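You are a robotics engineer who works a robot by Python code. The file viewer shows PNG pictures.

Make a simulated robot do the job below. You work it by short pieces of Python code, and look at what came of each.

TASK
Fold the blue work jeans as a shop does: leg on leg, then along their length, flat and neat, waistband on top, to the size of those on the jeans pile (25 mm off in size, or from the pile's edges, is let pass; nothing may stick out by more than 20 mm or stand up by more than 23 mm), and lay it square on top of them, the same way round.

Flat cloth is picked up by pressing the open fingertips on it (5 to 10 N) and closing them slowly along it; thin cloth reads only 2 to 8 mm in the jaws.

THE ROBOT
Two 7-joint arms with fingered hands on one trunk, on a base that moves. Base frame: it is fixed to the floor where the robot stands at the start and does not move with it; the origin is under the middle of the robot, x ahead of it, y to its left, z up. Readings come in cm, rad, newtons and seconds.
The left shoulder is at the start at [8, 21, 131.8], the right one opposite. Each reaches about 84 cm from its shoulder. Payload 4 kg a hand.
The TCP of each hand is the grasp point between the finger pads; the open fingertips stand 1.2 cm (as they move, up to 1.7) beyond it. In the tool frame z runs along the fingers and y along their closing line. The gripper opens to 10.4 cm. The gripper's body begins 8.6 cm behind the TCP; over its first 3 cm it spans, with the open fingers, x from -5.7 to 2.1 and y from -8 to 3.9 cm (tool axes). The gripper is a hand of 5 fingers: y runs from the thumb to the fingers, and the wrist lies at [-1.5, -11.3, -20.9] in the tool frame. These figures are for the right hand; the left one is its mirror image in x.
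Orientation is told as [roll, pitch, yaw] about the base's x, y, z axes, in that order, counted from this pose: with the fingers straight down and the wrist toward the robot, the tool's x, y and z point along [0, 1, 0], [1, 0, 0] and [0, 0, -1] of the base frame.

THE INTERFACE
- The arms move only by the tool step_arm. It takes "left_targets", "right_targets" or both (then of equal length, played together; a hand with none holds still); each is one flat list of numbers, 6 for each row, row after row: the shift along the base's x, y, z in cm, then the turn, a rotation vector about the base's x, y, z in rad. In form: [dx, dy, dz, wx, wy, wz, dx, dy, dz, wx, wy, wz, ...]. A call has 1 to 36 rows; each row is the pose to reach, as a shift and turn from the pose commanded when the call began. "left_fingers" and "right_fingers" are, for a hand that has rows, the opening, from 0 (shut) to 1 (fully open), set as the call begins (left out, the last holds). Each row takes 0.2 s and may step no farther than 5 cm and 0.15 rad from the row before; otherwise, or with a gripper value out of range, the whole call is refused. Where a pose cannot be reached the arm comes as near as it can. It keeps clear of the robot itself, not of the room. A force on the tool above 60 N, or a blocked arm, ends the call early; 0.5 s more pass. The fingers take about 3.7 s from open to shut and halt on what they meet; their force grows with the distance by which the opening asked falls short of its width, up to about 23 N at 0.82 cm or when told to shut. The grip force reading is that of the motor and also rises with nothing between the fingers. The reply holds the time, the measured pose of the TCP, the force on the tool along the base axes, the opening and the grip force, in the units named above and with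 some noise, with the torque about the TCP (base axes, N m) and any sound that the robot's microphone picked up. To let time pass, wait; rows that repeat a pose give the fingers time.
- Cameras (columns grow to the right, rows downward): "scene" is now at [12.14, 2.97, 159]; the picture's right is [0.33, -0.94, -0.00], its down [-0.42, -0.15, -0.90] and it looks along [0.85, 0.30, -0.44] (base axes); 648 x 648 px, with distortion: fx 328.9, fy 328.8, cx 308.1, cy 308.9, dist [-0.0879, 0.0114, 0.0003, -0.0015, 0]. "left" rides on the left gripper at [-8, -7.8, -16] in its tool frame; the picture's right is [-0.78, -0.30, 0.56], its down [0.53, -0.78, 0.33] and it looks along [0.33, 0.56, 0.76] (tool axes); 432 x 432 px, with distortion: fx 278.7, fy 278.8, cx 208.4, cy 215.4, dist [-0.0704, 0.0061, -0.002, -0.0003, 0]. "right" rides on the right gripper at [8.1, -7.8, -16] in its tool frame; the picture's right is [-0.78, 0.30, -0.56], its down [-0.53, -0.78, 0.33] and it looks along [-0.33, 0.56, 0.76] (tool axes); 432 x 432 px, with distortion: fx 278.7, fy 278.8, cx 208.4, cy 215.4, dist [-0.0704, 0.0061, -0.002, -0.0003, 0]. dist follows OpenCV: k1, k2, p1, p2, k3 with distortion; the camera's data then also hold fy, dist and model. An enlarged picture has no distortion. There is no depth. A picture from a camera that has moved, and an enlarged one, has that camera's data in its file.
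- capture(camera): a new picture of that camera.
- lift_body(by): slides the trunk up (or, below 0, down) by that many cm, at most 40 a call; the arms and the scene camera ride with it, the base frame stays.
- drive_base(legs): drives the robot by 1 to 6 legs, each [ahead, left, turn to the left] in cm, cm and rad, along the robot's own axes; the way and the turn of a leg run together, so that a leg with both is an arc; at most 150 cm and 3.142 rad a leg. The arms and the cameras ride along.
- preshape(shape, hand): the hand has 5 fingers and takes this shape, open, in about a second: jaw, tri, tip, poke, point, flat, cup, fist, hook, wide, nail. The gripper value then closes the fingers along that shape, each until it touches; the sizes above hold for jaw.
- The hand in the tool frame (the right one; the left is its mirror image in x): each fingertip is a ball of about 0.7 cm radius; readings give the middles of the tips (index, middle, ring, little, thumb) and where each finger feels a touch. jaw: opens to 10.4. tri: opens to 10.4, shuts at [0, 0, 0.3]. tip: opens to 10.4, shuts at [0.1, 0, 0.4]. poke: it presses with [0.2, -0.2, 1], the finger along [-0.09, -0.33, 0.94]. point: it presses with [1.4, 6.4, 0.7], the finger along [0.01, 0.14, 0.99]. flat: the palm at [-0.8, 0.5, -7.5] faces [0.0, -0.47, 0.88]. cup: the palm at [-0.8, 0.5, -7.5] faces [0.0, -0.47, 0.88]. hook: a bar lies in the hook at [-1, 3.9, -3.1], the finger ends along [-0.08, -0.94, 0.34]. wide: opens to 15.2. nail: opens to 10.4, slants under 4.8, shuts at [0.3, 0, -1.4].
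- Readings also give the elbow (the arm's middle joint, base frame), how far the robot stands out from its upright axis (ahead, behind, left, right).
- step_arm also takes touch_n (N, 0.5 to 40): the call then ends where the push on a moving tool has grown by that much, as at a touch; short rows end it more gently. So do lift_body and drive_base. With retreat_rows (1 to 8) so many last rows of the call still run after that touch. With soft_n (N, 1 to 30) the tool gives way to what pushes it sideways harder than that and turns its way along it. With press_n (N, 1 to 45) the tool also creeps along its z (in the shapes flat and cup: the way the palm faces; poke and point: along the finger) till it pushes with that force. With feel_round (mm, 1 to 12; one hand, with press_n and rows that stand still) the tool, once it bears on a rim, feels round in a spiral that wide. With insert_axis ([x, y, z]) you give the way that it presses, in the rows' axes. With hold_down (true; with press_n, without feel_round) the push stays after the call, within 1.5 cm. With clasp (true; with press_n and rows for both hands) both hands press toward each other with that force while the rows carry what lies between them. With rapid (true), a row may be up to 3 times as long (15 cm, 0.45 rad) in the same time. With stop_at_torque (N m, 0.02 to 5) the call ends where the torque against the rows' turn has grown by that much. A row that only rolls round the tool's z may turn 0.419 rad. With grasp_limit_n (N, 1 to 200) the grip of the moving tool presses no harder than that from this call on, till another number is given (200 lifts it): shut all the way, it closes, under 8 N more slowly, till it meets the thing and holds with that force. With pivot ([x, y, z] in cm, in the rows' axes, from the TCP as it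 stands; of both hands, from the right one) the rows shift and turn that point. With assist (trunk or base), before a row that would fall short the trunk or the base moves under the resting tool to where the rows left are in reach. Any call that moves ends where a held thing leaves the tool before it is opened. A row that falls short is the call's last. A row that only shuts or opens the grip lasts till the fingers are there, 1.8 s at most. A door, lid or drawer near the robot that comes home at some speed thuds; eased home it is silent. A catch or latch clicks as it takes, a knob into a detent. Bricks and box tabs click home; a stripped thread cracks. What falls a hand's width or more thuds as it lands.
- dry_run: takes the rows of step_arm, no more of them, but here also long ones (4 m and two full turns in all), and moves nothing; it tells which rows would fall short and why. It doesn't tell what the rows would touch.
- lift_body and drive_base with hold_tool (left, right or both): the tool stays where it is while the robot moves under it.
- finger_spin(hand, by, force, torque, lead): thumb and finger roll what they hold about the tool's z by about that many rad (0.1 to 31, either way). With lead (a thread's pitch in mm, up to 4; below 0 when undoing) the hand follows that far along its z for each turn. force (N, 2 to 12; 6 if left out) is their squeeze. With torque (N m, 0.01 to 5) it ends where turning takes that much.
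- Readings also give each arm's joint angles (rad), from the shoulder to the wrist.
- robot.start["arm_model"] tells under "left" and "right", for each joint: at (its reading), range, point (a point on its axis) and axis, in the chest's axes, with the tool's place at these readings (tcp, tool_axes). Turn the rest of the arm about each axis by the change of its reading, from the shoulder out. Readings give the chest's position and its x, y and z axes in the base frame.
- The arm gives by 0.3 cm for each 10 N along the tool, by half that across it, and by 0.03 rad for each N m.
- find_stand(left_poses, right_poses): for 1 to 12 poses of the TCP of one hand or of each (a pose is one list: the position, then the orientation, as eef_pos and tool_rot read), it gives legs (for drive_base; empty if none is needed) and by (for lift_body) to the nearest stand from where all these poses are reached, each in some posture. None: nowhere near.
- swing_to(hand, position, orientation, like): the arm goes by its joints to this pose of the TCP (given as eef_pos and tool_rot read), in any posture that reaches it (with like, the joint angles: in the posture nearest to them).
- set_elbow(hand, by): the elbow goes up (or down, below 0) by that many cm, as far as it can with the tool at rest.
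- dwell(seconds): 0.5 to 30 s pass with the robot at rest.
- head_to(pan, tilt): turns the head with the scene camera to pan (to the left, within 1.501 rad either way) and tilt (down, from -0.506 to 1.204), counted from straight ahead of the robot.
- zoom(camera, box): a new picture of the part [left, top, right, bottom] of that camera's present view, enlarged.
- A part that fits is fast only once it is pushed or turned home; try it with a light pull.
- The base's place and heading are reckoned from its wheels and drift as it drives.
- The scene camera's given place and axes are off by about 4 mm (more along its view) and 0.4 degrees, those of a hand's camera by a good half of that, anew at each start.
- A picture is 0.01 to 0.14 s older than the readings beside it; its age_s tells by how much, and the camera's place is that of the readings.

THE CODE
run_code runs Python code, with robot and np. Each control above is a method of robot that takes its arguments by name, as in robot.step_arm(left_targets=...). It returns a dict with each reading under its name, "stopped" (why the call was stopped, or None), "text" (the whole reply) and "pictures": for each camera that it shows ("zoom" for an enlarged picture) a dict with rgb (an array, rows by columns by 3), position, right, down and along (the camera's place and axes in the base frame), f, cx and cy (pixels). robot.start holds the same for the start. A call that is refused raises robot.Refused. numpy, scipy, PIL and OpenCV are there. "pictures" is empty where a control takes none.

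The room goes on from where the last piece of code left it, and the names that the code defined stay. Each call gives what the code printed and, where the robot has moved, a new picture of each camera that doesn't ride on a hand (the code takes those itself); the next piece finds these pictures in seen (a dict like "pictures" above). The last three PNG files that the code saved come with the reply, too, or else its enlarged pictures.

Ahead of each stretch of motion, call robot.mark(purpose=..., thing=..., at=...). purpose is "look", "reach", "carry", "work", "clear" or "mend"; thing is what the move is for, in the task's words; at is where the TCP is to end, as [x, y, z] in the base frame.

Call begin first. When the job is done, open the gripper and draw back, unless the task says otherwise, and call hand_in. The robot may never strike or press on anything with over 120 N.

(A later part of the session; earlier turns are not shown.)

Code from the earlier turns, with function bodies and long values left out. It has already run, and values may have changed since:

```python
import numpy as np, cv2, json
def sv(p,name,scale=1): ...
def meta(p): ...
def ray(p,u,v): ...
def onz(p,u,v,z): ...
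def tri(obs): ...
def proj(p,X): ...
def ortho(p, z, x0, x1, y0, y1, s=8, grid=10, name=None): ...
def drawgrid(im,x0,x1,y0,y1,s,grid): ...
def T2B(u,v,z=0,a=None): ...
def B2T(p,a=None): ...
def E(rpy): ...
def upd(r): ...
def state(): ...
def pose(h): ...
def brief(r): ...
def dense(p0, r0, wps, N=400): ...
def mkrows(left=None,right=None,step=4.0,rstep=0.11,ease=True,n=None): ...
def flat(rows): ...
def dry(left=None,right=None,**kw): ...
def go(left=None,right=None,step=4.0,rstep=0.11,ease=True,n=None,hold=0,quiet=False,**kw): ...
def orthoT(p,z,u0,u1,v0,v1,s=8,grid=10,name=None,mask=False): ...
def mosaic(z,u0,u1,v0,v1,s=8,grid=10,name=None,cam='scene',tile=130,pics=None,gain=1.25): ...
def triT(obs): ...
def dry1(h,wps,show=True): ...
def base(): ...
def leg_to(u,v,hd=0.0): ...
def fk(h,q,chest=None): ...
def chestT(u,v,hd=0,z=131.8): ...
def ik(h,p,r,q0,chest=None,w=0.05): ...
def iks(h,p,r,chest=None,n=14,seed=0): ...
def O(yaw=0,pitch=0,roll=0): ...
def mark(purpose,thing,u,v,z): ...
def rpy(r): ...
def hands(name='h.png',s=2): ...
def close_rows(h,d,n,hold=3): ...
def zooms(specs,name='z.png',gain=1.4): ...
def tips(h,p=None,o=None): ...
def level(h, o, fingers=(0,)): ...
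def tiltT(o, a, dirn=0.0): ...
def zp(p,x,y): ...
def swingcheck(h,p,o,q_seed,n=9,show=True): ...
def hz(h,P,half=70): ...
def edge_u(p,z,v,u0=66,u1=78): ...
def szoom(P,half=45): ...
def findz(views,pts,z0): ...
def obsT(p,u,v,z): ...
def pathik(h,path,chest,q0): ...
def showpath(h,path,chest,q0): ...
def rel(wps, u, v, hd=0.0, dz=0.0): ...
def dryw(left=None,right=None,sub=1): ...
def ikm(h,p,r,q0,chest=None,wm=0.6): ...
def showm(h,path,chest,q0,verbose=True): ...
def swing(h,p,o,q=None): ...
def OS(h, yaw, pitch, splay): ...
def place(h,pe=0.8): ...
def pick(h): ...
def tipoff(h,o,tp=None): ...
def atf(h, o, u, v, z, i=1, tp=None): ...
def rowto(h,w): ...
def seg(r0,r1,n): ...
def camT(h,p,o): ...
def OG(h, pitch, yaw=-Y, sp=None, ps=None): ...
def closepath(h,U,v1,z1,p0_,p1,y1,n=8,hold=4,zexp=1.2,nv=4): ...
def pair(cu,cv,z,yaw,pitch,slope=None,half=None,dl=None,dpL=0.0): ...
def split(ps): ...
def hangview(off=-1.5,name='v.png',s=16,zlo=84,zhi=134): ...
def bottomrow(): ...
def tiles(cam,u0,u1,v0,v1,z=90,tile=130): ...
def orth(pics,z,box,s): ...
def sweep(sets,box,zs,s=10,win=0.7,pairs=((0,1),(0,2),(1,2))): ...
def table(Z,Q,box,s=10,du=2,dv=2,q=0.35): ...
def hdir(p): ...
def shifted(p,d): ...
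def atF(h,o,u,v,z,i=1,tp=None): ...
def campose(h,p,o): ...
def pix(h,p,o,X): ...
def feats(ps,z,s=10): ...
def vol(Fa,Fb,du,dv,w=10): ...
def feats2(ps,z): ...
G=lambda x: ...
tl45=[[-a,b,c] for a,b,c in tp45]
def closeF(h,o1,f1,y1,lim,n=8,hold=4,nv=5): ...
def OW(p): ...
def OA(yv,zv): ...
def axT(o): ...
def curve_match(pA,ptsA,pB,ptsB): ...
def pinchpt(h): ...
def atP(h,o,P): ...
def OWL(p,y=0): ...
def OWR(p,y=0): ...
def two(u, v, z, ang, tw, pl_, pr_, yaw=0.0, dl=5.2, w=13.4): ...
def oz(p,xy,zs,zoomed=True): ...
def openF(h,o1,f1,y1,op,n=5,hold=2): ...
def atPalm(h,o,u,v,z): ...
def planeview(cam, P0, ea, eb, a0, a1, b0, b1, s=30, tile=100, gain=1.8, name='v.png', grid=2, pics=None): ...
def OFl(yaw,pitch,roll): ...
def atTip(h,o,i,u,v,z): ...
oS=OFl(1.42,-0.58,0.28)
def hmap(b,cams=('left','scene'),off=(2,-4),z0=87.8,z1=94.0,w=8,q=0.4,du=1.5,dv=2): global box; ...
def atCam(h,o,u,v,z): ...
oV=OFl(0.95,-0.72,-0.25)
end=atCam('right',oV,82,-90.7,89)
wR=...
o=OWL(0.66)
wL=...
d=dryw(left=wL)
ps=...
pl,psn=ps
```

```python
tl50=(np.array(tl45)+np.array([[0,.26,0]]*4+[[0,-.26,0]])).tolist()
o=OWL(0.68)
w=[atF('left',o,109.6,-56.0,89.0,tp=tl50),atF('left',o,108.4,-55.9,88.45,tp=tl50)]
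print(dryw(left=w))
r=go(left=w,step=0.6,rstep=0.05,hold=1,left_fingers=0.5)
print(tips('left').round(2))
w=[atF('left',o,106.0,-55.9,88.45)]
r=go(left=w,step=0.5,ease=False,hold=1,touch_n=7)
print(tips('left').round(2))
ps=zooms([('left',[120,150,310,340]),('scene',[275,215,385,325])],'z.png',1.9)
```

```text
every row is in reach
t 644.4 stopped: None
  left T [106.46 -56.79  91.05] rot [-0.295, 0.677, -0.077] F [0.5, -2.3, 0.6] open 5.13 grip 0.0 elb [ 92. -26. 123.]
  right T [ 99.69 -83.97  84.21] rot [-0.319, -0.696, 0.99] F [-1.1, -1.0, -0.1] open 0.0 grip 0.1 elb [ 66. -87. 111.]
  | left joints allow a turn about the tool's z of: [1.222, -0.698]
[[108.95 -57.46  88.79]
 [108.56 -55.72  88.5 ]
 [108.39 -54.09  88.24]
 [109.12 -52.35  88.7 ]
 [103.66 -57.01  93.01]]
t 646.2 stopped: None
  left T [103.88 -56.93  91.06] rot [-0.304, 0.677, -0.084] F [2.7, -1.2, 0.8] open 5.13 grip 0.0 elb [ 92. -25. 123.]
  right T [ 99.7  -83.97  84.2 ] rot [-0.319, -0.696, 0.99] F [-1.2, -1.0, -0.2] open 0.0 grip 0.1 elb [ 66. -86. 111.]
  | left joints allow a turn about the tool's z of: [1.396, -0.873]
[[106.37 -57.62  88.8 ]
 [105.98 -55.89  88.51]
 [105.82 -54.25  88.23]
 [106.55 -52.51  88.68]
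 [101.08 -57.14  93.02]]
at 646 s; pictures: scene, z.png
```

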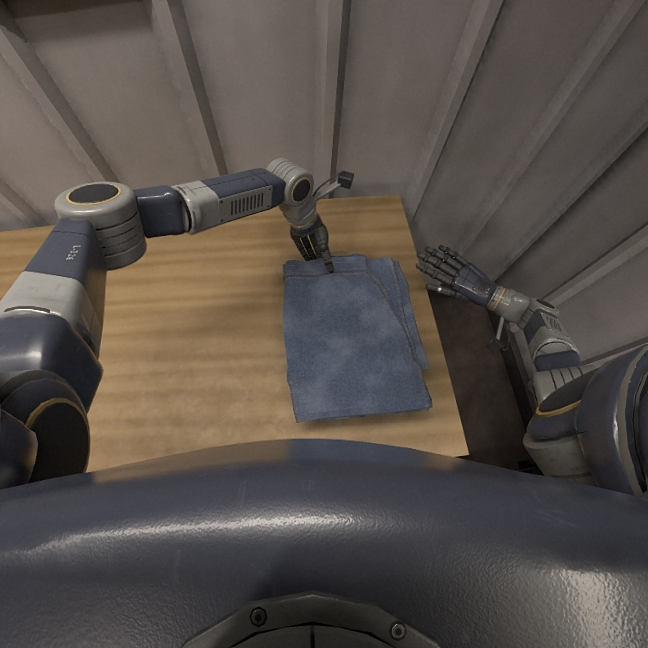

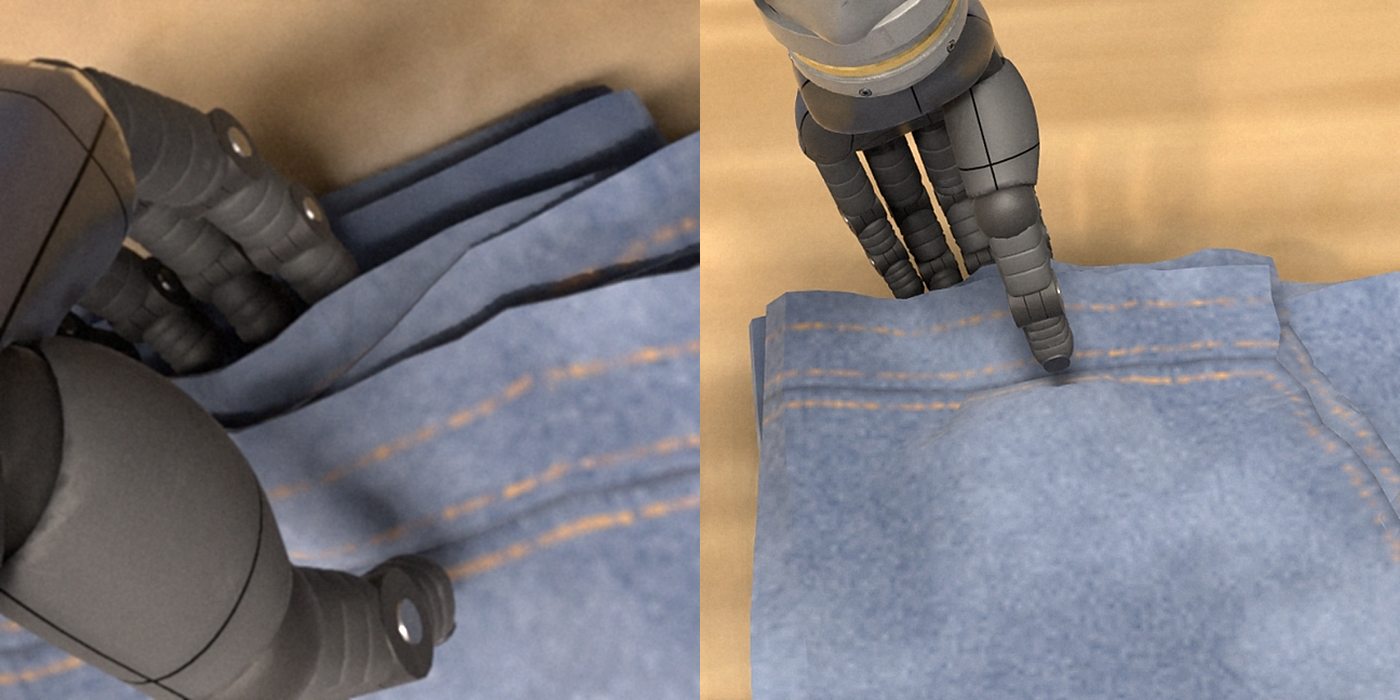

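```python
w=[atF('left',o,105.5,-55.9,88.7),atF('left',o,105.35,-56.0,89.7),atF('left',OWL(0.65),105.1,-56.1,90.7),atF('left',OWL(0.62),104.5,-56.2,91.6)]
r=go(left=w,step=0.5,rstep=0.04,ease=False,hold=1)
print(tips('left').round(2))
ps=zooms([('left',[120,150,310,340]),('scene',[275,215,385,325])],'z.png',1.9)
```

```text
t 648.2 stopped: None
  left T [102.18 -57.25  94.03] rot [-0.293, 0.628, -0.075] F [2.5, -0.5, -0.9] open 5.16 grip 0.0 elb [ 93. -23. 125.]
  right T [ 99.69 -83.95  84.21] rot [-0.319, -0.696, 0.99] F [-1.3, -0.8, -0.2] open 0.0 grip 0.3 elb [ 66. -87. 111.]
  | left joints allow a turn about the tool's z of: [1.745, -1.047]
[[104.78 -57.91  91.89]
 [104.4  -56.17  91.59]
 [104.3  -54.56  91.22]
 [104.96 -52.8   91.83]
 [ 99.29 -57.48  95.85]]
at 648 s; pictures: scene, z.png
```

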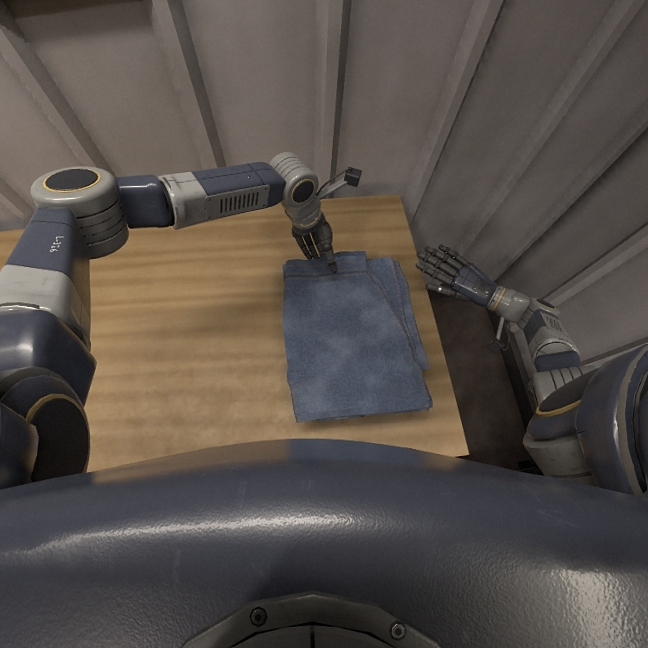

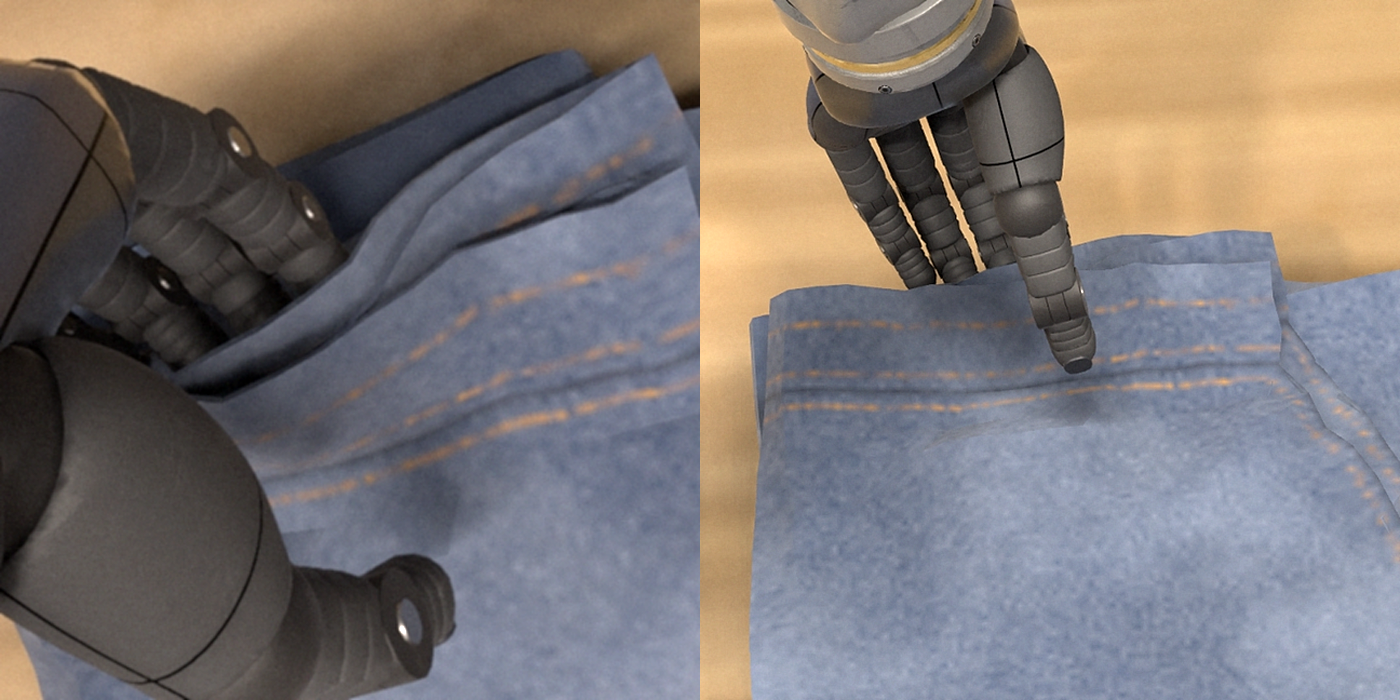

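```python
w=[atF('left',OWL(0.62),103.7,-56.25,91.85),atF('left',OWL(0.62),102.5,-56.3,91.9)]
r=go(left=w,step=0.5,rstep=0.04,ease=False,hold=1)
print(tips('left').round(2))
ps=zooms([('left',[120,150,310,340]),('scene',[275,215,385,325])],'z.png',1.9)
```

```text
t 649.6 stopped: None
  left T [100.29 -57.4   94.3 ] rot [-0.304, 0.614, -0.089] F [3.5, -1.8, 0.4] open 5.16 grip 0.3 elb [ 92. -22. 125.]
  right T [ 99.7  -83.96  84.21] rot [-0.319, -0.696, 0.99] F [-1.2, -0.9, -0.1] open 0.0 grip 0.0 elb [ 66. -87. 111.]
  | left joints allow a turn about the tool's z of: [1.92, -1.222]
[[102.91 -58.1   92.2 ]
 [102.55 -56.36  91.89]
 [102.47 -54.7   91.65]
 [103.13 -52.99  92.1 ]
 [ 97.37 -57.59  96.08]]
at 650 s; pictures: scene, z.png
```

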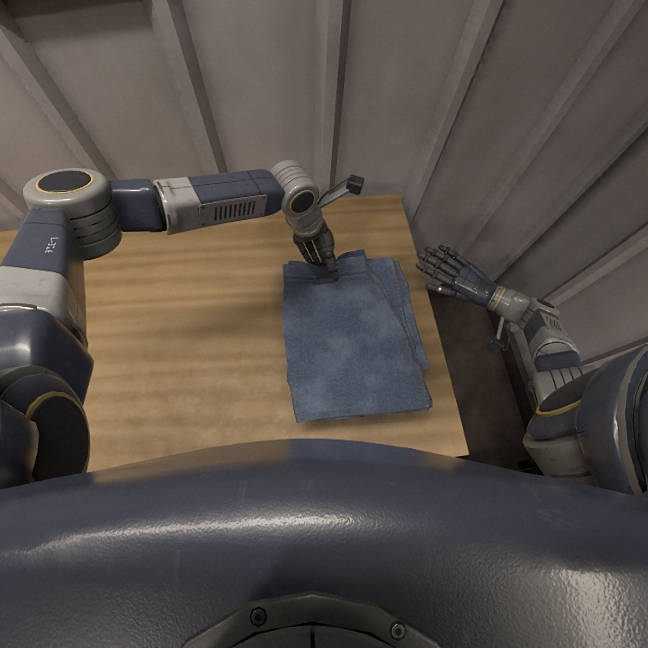

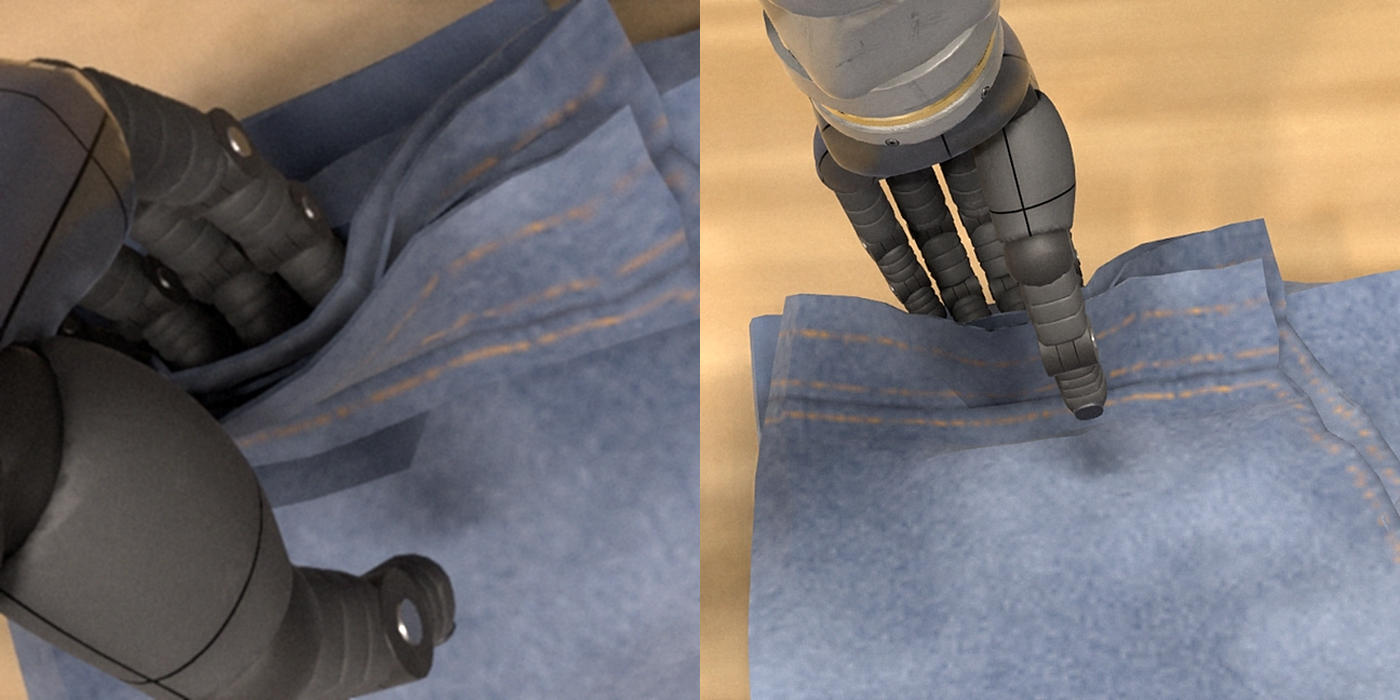

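```python
pl,psn=ps
for nm,xy in [('ply1',(320,310)),('ply1b',(250,352)),('ply4',(340,328)),('ply4b',(275,385))]:
    print(nm,oz(pl,xy,[92.5,93.5,94.5,95.5]))
for nm,xy in [('low',(300,315)),('up',(300,326)),('up2',(260,322))]:
    print(nm,oz(psn,xy,[92.5,93.5,94.5,95.5]))
```

```text
ply1 [[102.3, -57.6, 92.5], [102.3, -57.7, 93.5], [102.4, -57.8, 94.5], [102.5, -57.9, 95.5]]
ply1b [[102.0, -55.8, 92.5], [102.1, -56.1, 93.5], [102.2, -56.3, 94.5], [102.3, -56.5, 95.5]]
ply4 [[101.7, -57.8, 92.5], [101.9, -57.9, 93.5], [102.0, -58.0, 94.5], [102.1, -58.1, 95.5]]
ply4b [[101.2, -56.1, 92.5], [101.3, -56.3, 93.5], [101.4, -56.5, 94.5], [101.6, -56.7, 95.5]]
low [[102.8, -55.7, 92.5], [102.2, -55.6, 93.5], [101.6, -55.5, 94.5], [101.0, -55.4, 95.5]]
up [[102.4, -55.6, 92.5], [101.8, -55.5, 93.5], [101.2, -55.4, 94.5], [100.6, -55.3, 95.5]]
up2 [[102.7, -54.2, 92.5], [102.1, -54.1, 93.5], [101.5, -54.1, 94.5], [100.9, -54.0, 95.5]]
at 650 s; pictures: none, as the robot has not moved
```

```python
r=closeF('left',OWL(0.52),(102.3,-56.3,91.55),0.85,11,n=10,hold=4)
print(pinchpt('left').round(2))
ps=zooms([('left',[150,180,280,310]),('scene',[275,225,375,325])],'z.png',1.9)
```

```text
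t 652.5 stopped: None
  left T [102.   -57.23  92.64] rot [-0.3, 0.527, -0.082] F [2.5, -2.0, 2.2] open 0.0 grip 10.9 elb [ 93. -23. 125.]
  right T [ 99.7  -83.95  84.21] rot [-0.319, -0.696, 0.99] F [-1.2, -1.1, 0.0] open 0.0 grip 0.0 elb [ 66. -87. 111.]
  | left joints allow a turn about the tool's z of: [1.92, -1.222]
[[102.29 -58.21  92.24]
 [101.78 -56.36  91.8 ]
 [101.55 -54.62  91.85]
 [101.99 -52.79  92.48]
 [100.55 -57.33  93.02]]
[101.29 -57.31  92.52]
at 653 s; pictures: scene, z.png
```

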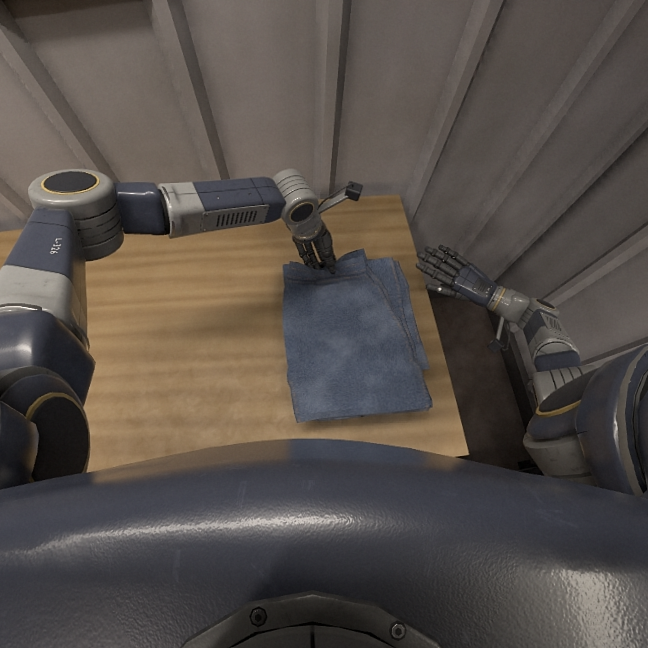

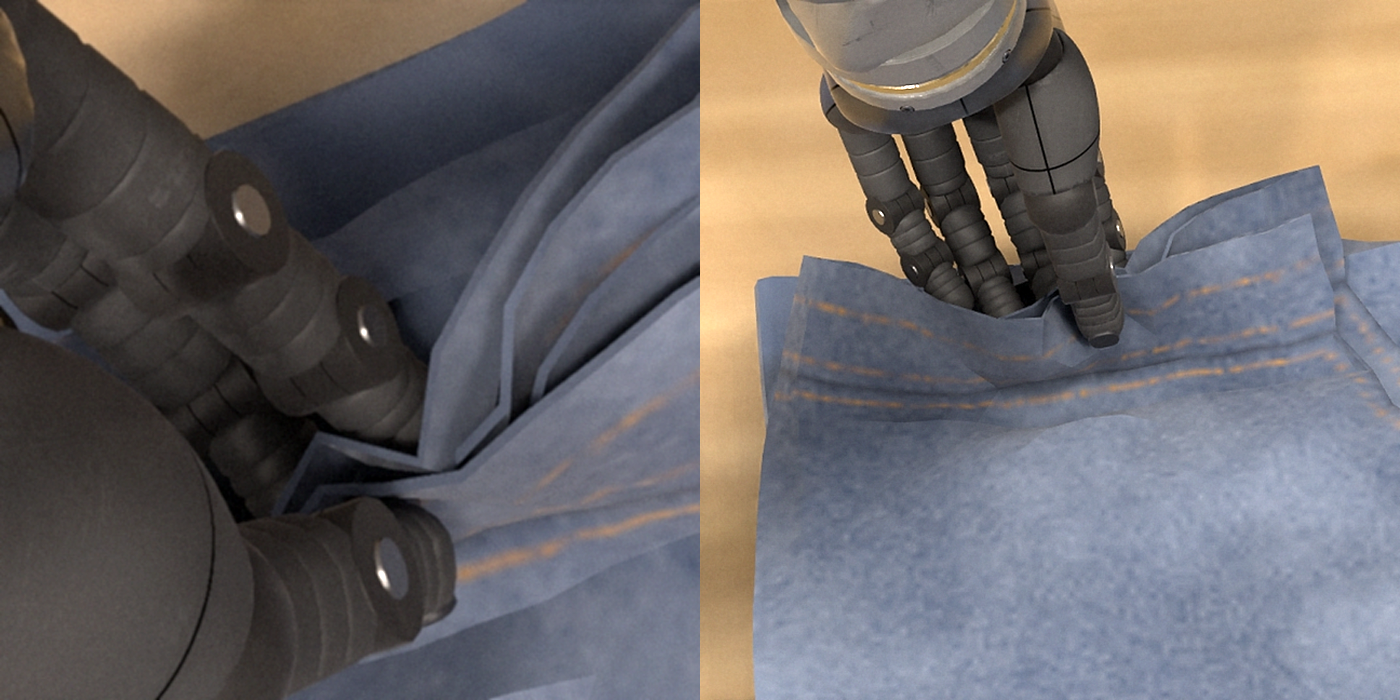

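```python
w=[atP('left',OWL(0.68),(102.3,-57.6,94.5)),atP('left',OWL(0.85),(102.6,-58.2,97.5))]
print(dryw(left=w))
mark('mend','waistband of the blue work jeans',89.6,-58.5,115)
r=go(left=w,step=1.2,rstep=0.07,hold=1)
print(pinchpt('left').round(2))
L,R=hands()
P=mosaic(89,62,114,-82,-38,s=18,grid=5,name='m.png')
```

```text
every row is in reach
t 654.5 stopped: None
  left T [103.24 -58.25  97.49] rot [-0.304, 0.848, -0.082] F [0.8, -0.6, -2.8] open 0.0 grip 10.8 elb [ 93. -26. 126.]
  right T [ 99.69 -83.96  84.21] rot [-0.319, -0.696, 0.99] F [-1.2, -1.0, -0.1] open 0.0 grip 0.1 elb [ 66. -87. 111.]
  | left joints allow a turn about the tool's z of: [1.571, -0.698]
[102.55 -58.29  97.61]
at 654 s; pictures: scene, h.png, m.png
```

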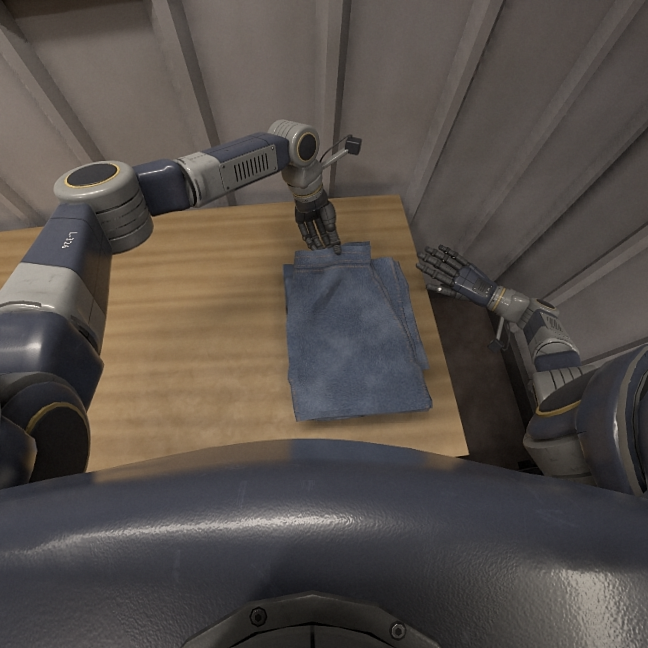

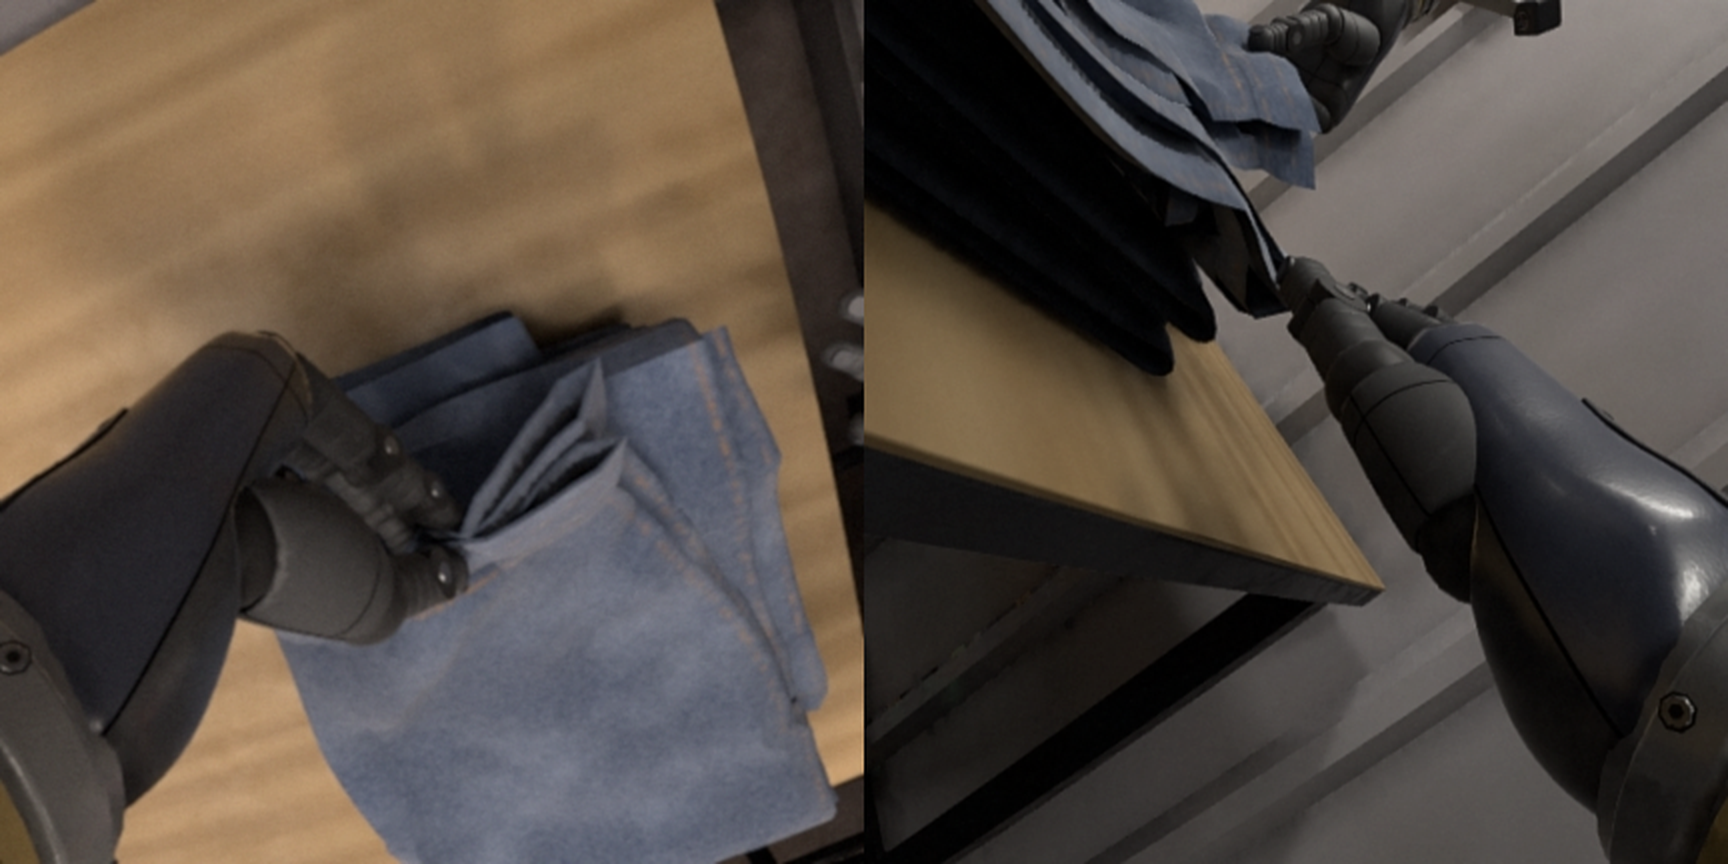

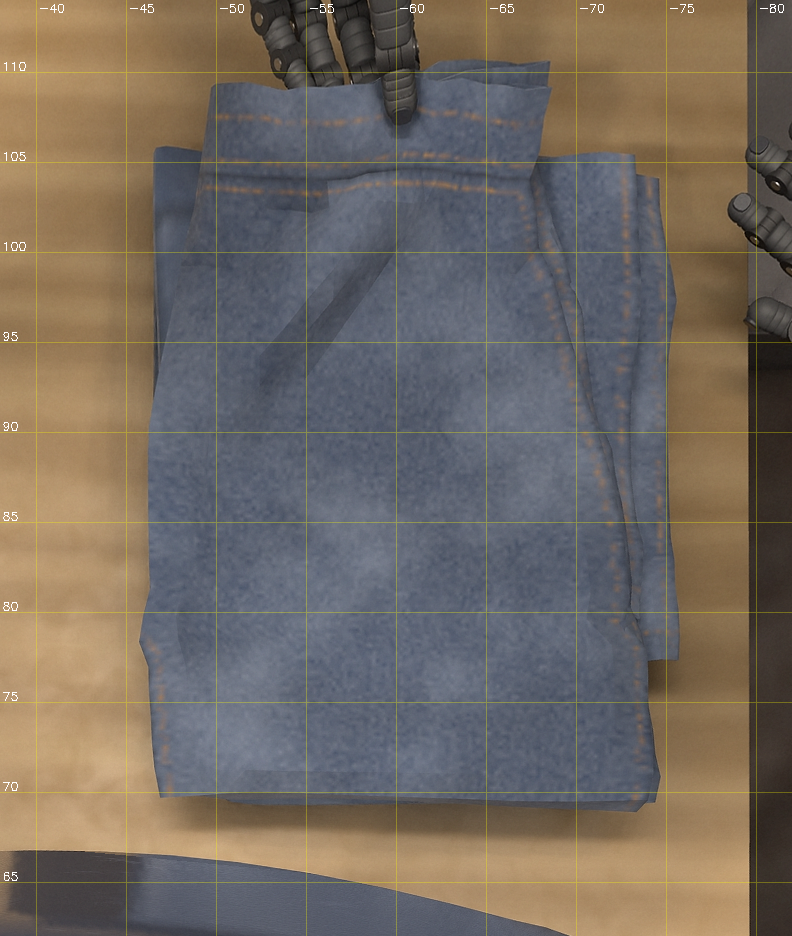

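```python
w=[atP('left',OWL(0.87),(100.6,-58.5,101.0)),atP('left',OWL(0.87),(97.8,-58.7,105.0)),atP('left',OWL(0.87),(94.4,-58.8,110.0))]
print(dryw(left=w+[atP('left',OWL(0.87),(90.3,-58.8,115.0))]))
r=go(left=w,step=1.8,rstep=0.07,hold=1)
print(pinchpt('left').round(2),camT('left',*pose('left')))
L,R=hands()
P=mosaic(89,62,114,-82,-38,s=18,grid=5,name='m.png')
```

```text
every row is in reach
t 657.1 stopped: None
  left T [ 95.09 -58.81 109.95] rot [-0.295, 0.867, -0.073] F [0.5, -0.6, -3.4] open 0.0 grip 11.1 elb [ 94. -22. 132.]
  right T [ 99.7  -83.96  84.2 ] rot [-0.319, -0.696, 0.99] F [-1.7, -1.5, 0.0] open 0.0 grip 0.1 elb [ 66. -87. 111.]
  | left joints allow a turn about the tool's z of: [2.618, -1.222]
[ 94.37 -58.82 110.09] [103.59279179 -61.4964623  127.30839193]
at 657 s; pictures: scene, h.png, m.png
```

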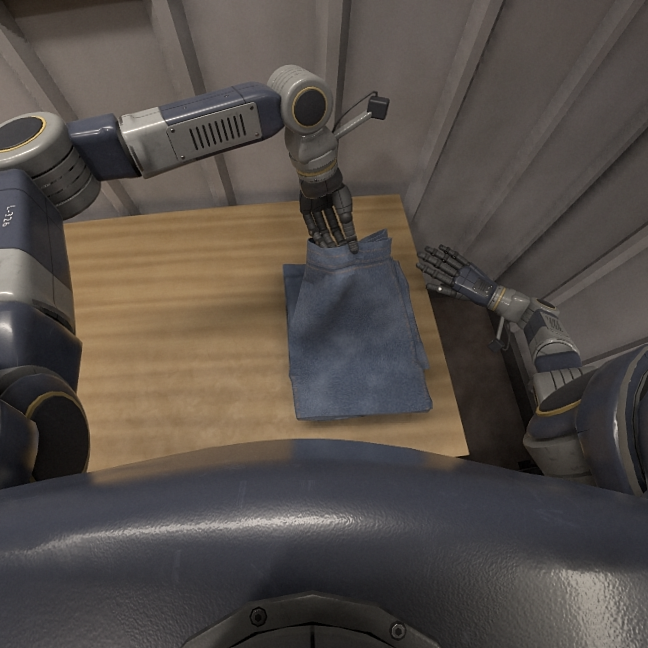

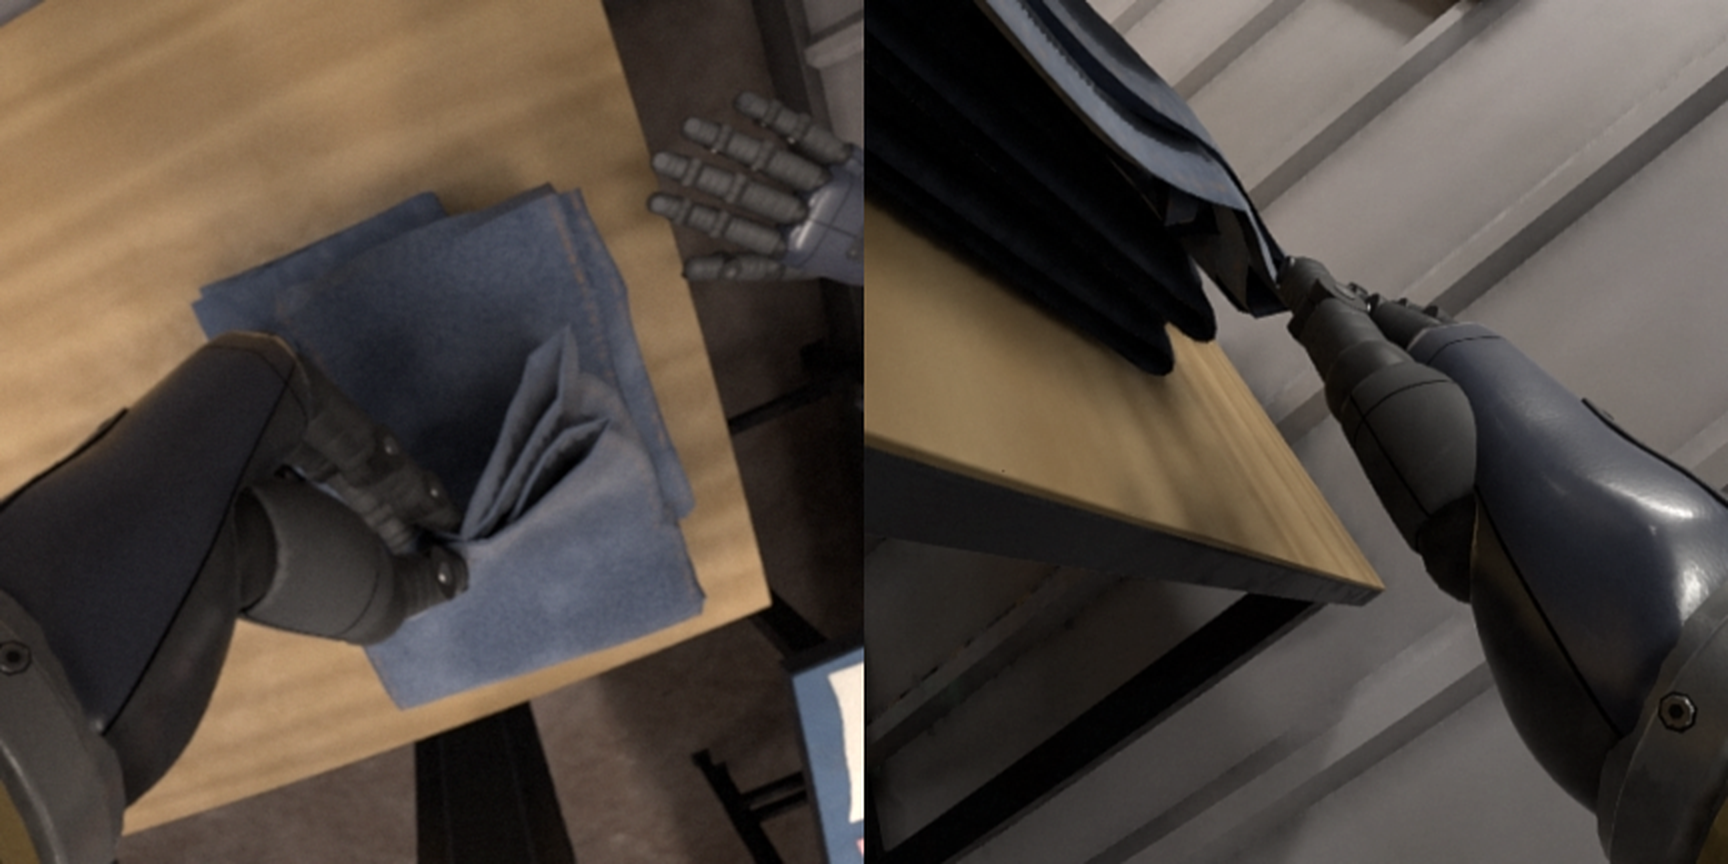

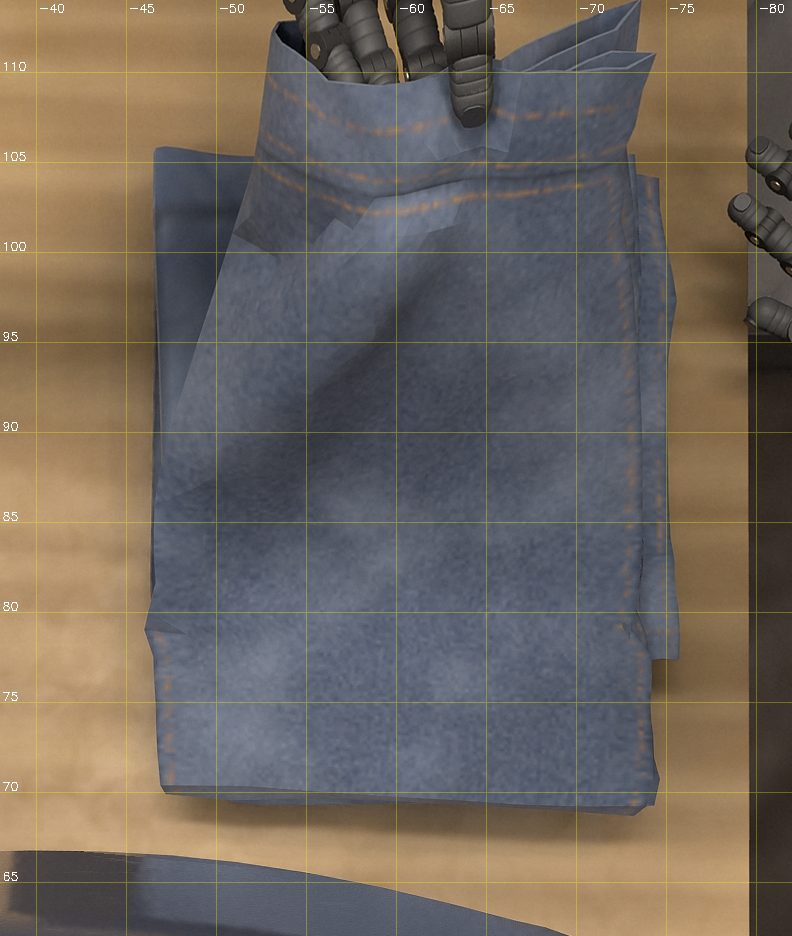

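```python
w=[atP('left',OWL(0.87),(92.3,-58.5,112.7)),atP('left',OWL(0.87),(90.0,-58.2,115.2))]
r=go(left=w,step=1.6,rstep=0.07,hold=1)
print(pinchpt('left').round(2),camT('left',*pose('left')))
L,R=hands()
P=mosaic(89,62,114,-82,-38,s=18,grid=5,name='m.png')
P2=mosaic(89.5,66,112,-82,-42,s=18,grid=5,name='m2.png',cam='left',tile=100,gain=1.9)
```

```text
t 659.0 stopped: None
  left T [ 90.67 -58.22 115.12] rot [-0.293, 0.867, -0.072] F [2.0, -1.2, -4.1] open 0.0 grip 11.2 elb [ 94. -21. 134.]
  right T [ 99.68 -83.97  84.22] rot [-0.319, -0.696, 0.99] F [-1.5, -1.4, 0.3] open 0.0 grip 0.0 elb [ 66. -87. 111.]
  | left joints allow a turn about the tool's z of: [2.793, -1.396]
[ 89.95 -58.24 115.26] [ 99.1709226  -60.93517856 132.47448307]
at 659 s; pictures: scene, h.png, m.png, m2.png
```

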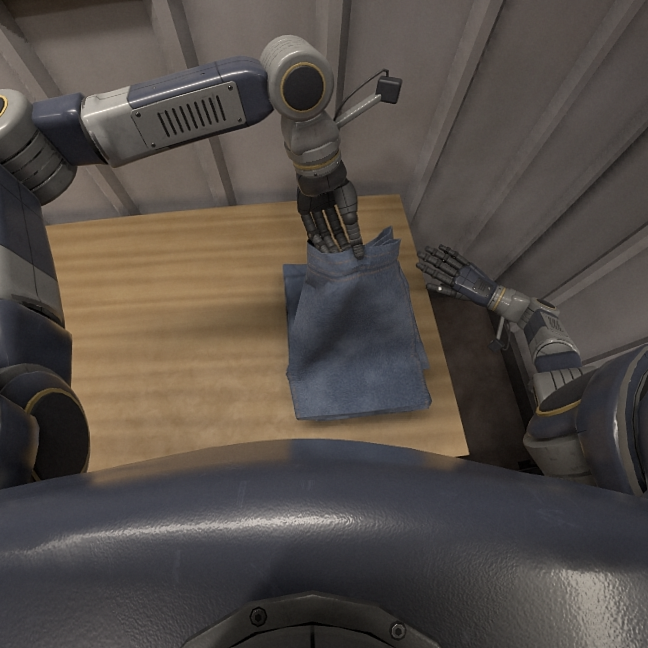

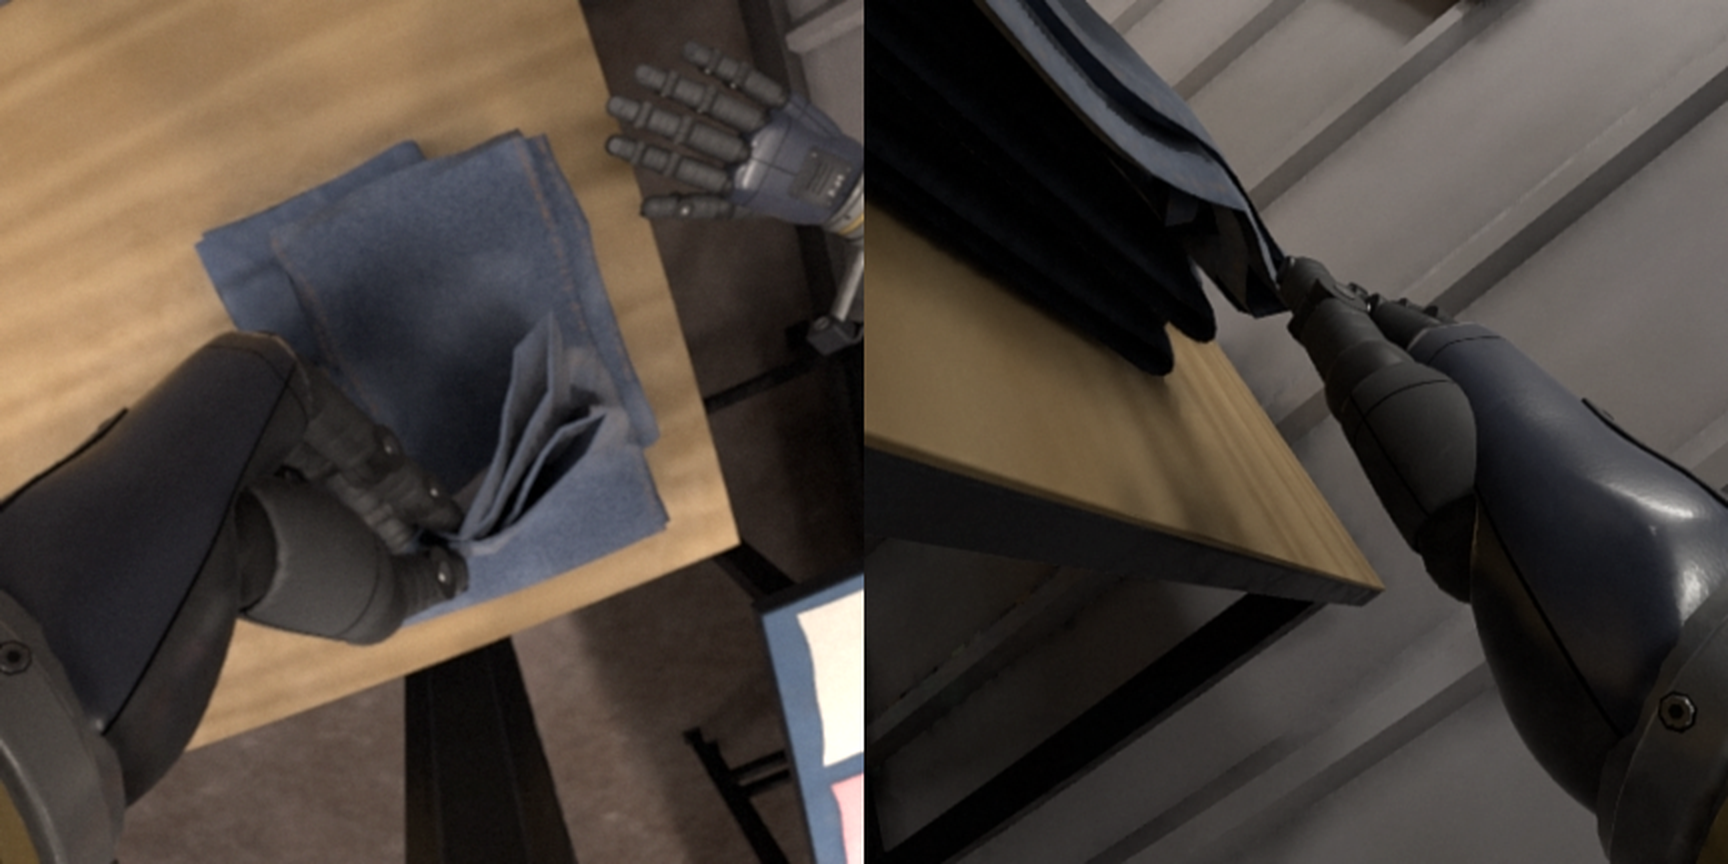

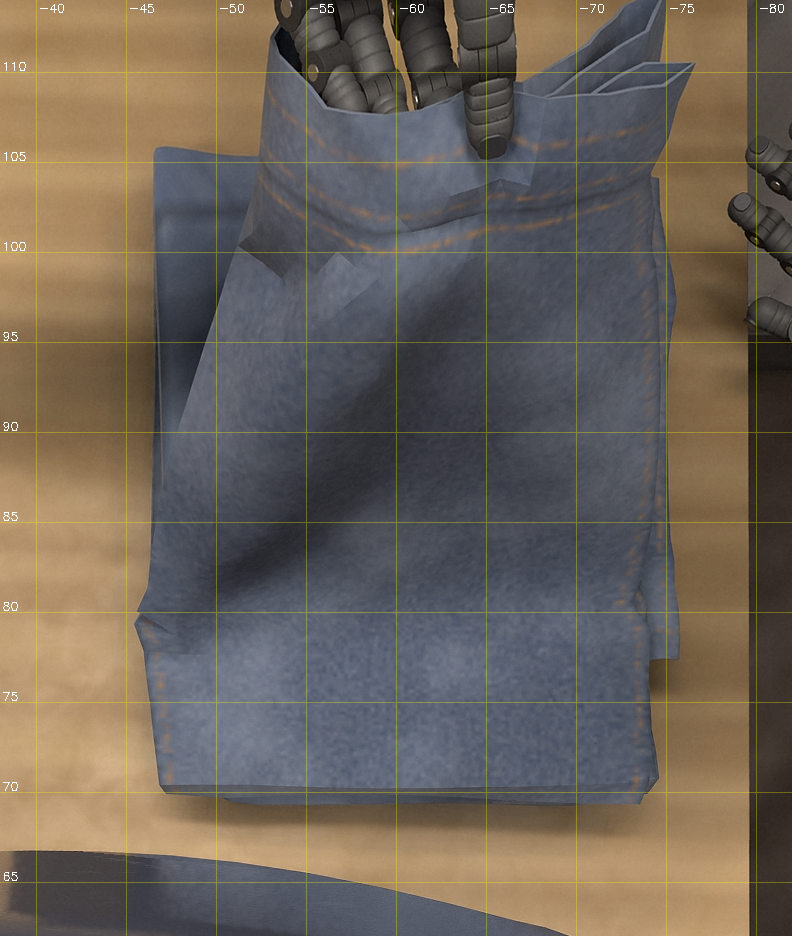

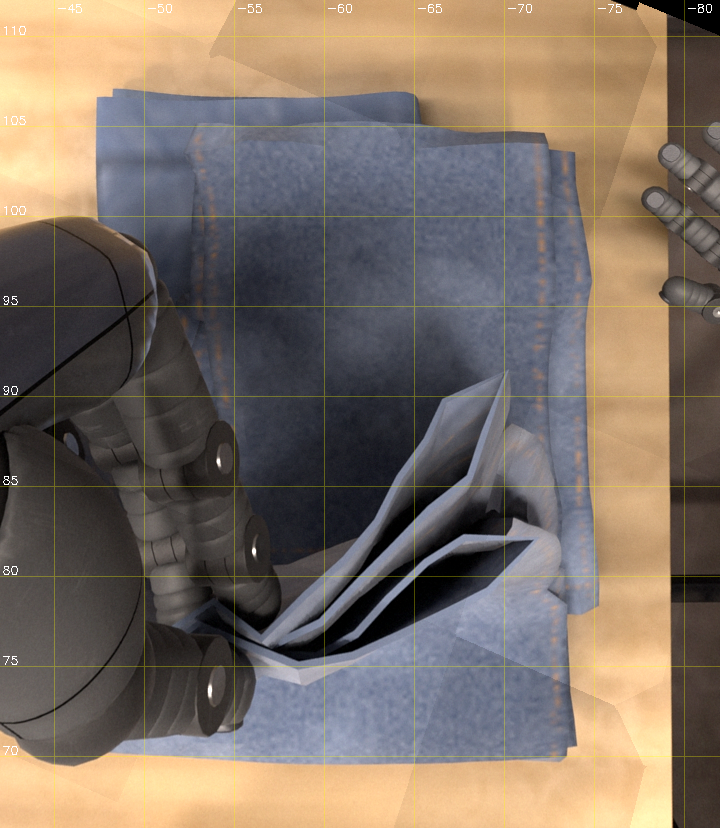

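```python
oK=OFl(1.42,-0.5,-0.2)
wR=[atTip('right',OFl(1.08,-0.64,-0.23),4,96.8,-78,93.8),atTip('right',OFl(1.3,-0.54,-0.21),4,96.3,-69,94.6),atTip('right',oK,4,95.8,-58.8,93.5)]
kn=[atTip('right',oK,4,*x) for x in [(95.8,-58.8,92.2),(96.0,-58.8,91.6),(96.9,-58.8,91.15),(97.9,-58.8,90.75),(98.6,-58.8,90.3)]]
d=dryw(right=wR+kn);print(d)
print(tips('right',*kn[0]).round(1),camT('right',*kn[0]).round(1))
if 'every row' in d:
    mark('mend','blue work jeans',*B2T(kn[-1][0]))
    r=go(right=wR,step=3.0,rstep=0.1,hold=1)
    print(tips('right').round(1))
    L,R=hands()
    P2=mosaic(89.5,72,112,-82,-46,s=20,grid=5,name='m2.png',cam='left',tile=100,gain=1.9)
```

```text
every row is in reach
[[ 99.5 -54.8  92.5]
 [101.8 -54.   93.3]
 [103.8 -55.2  93.8]
 [105.4 -58.1  94.3]
 [ 95.8 -58.8  92.2]] [ 88.7 -75.2  95. ]
t 662.0 stopped: None
  left T [ 90.72 -58.18 115.1 ] rot [-0.295, 0.867, -0.075] F [2.3, -0.7, -2.7] open 0.0 grip 11.1 elb [ 94. -21. 134.]
  right T [100.75 -62.21  87.74] rot [-0.225, -0.496, 1.414] F [-0.7, 0.3, 1.6] open 0.0 grip 0.1 elb [ 68. -86. 111.]
  | right joints allow a turn about the tool's z of: [1.047, -1.571]
[[ 99.6 -54.7  93.8]
 [101.8 -53.9  94.6]
 [103.8 -55.2  95.1]
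 [105.5 -58.   95.6]
 [ 95.9 -58.7  93.5]]
at 662 s; pictures: scene, h.png, m2.png
```

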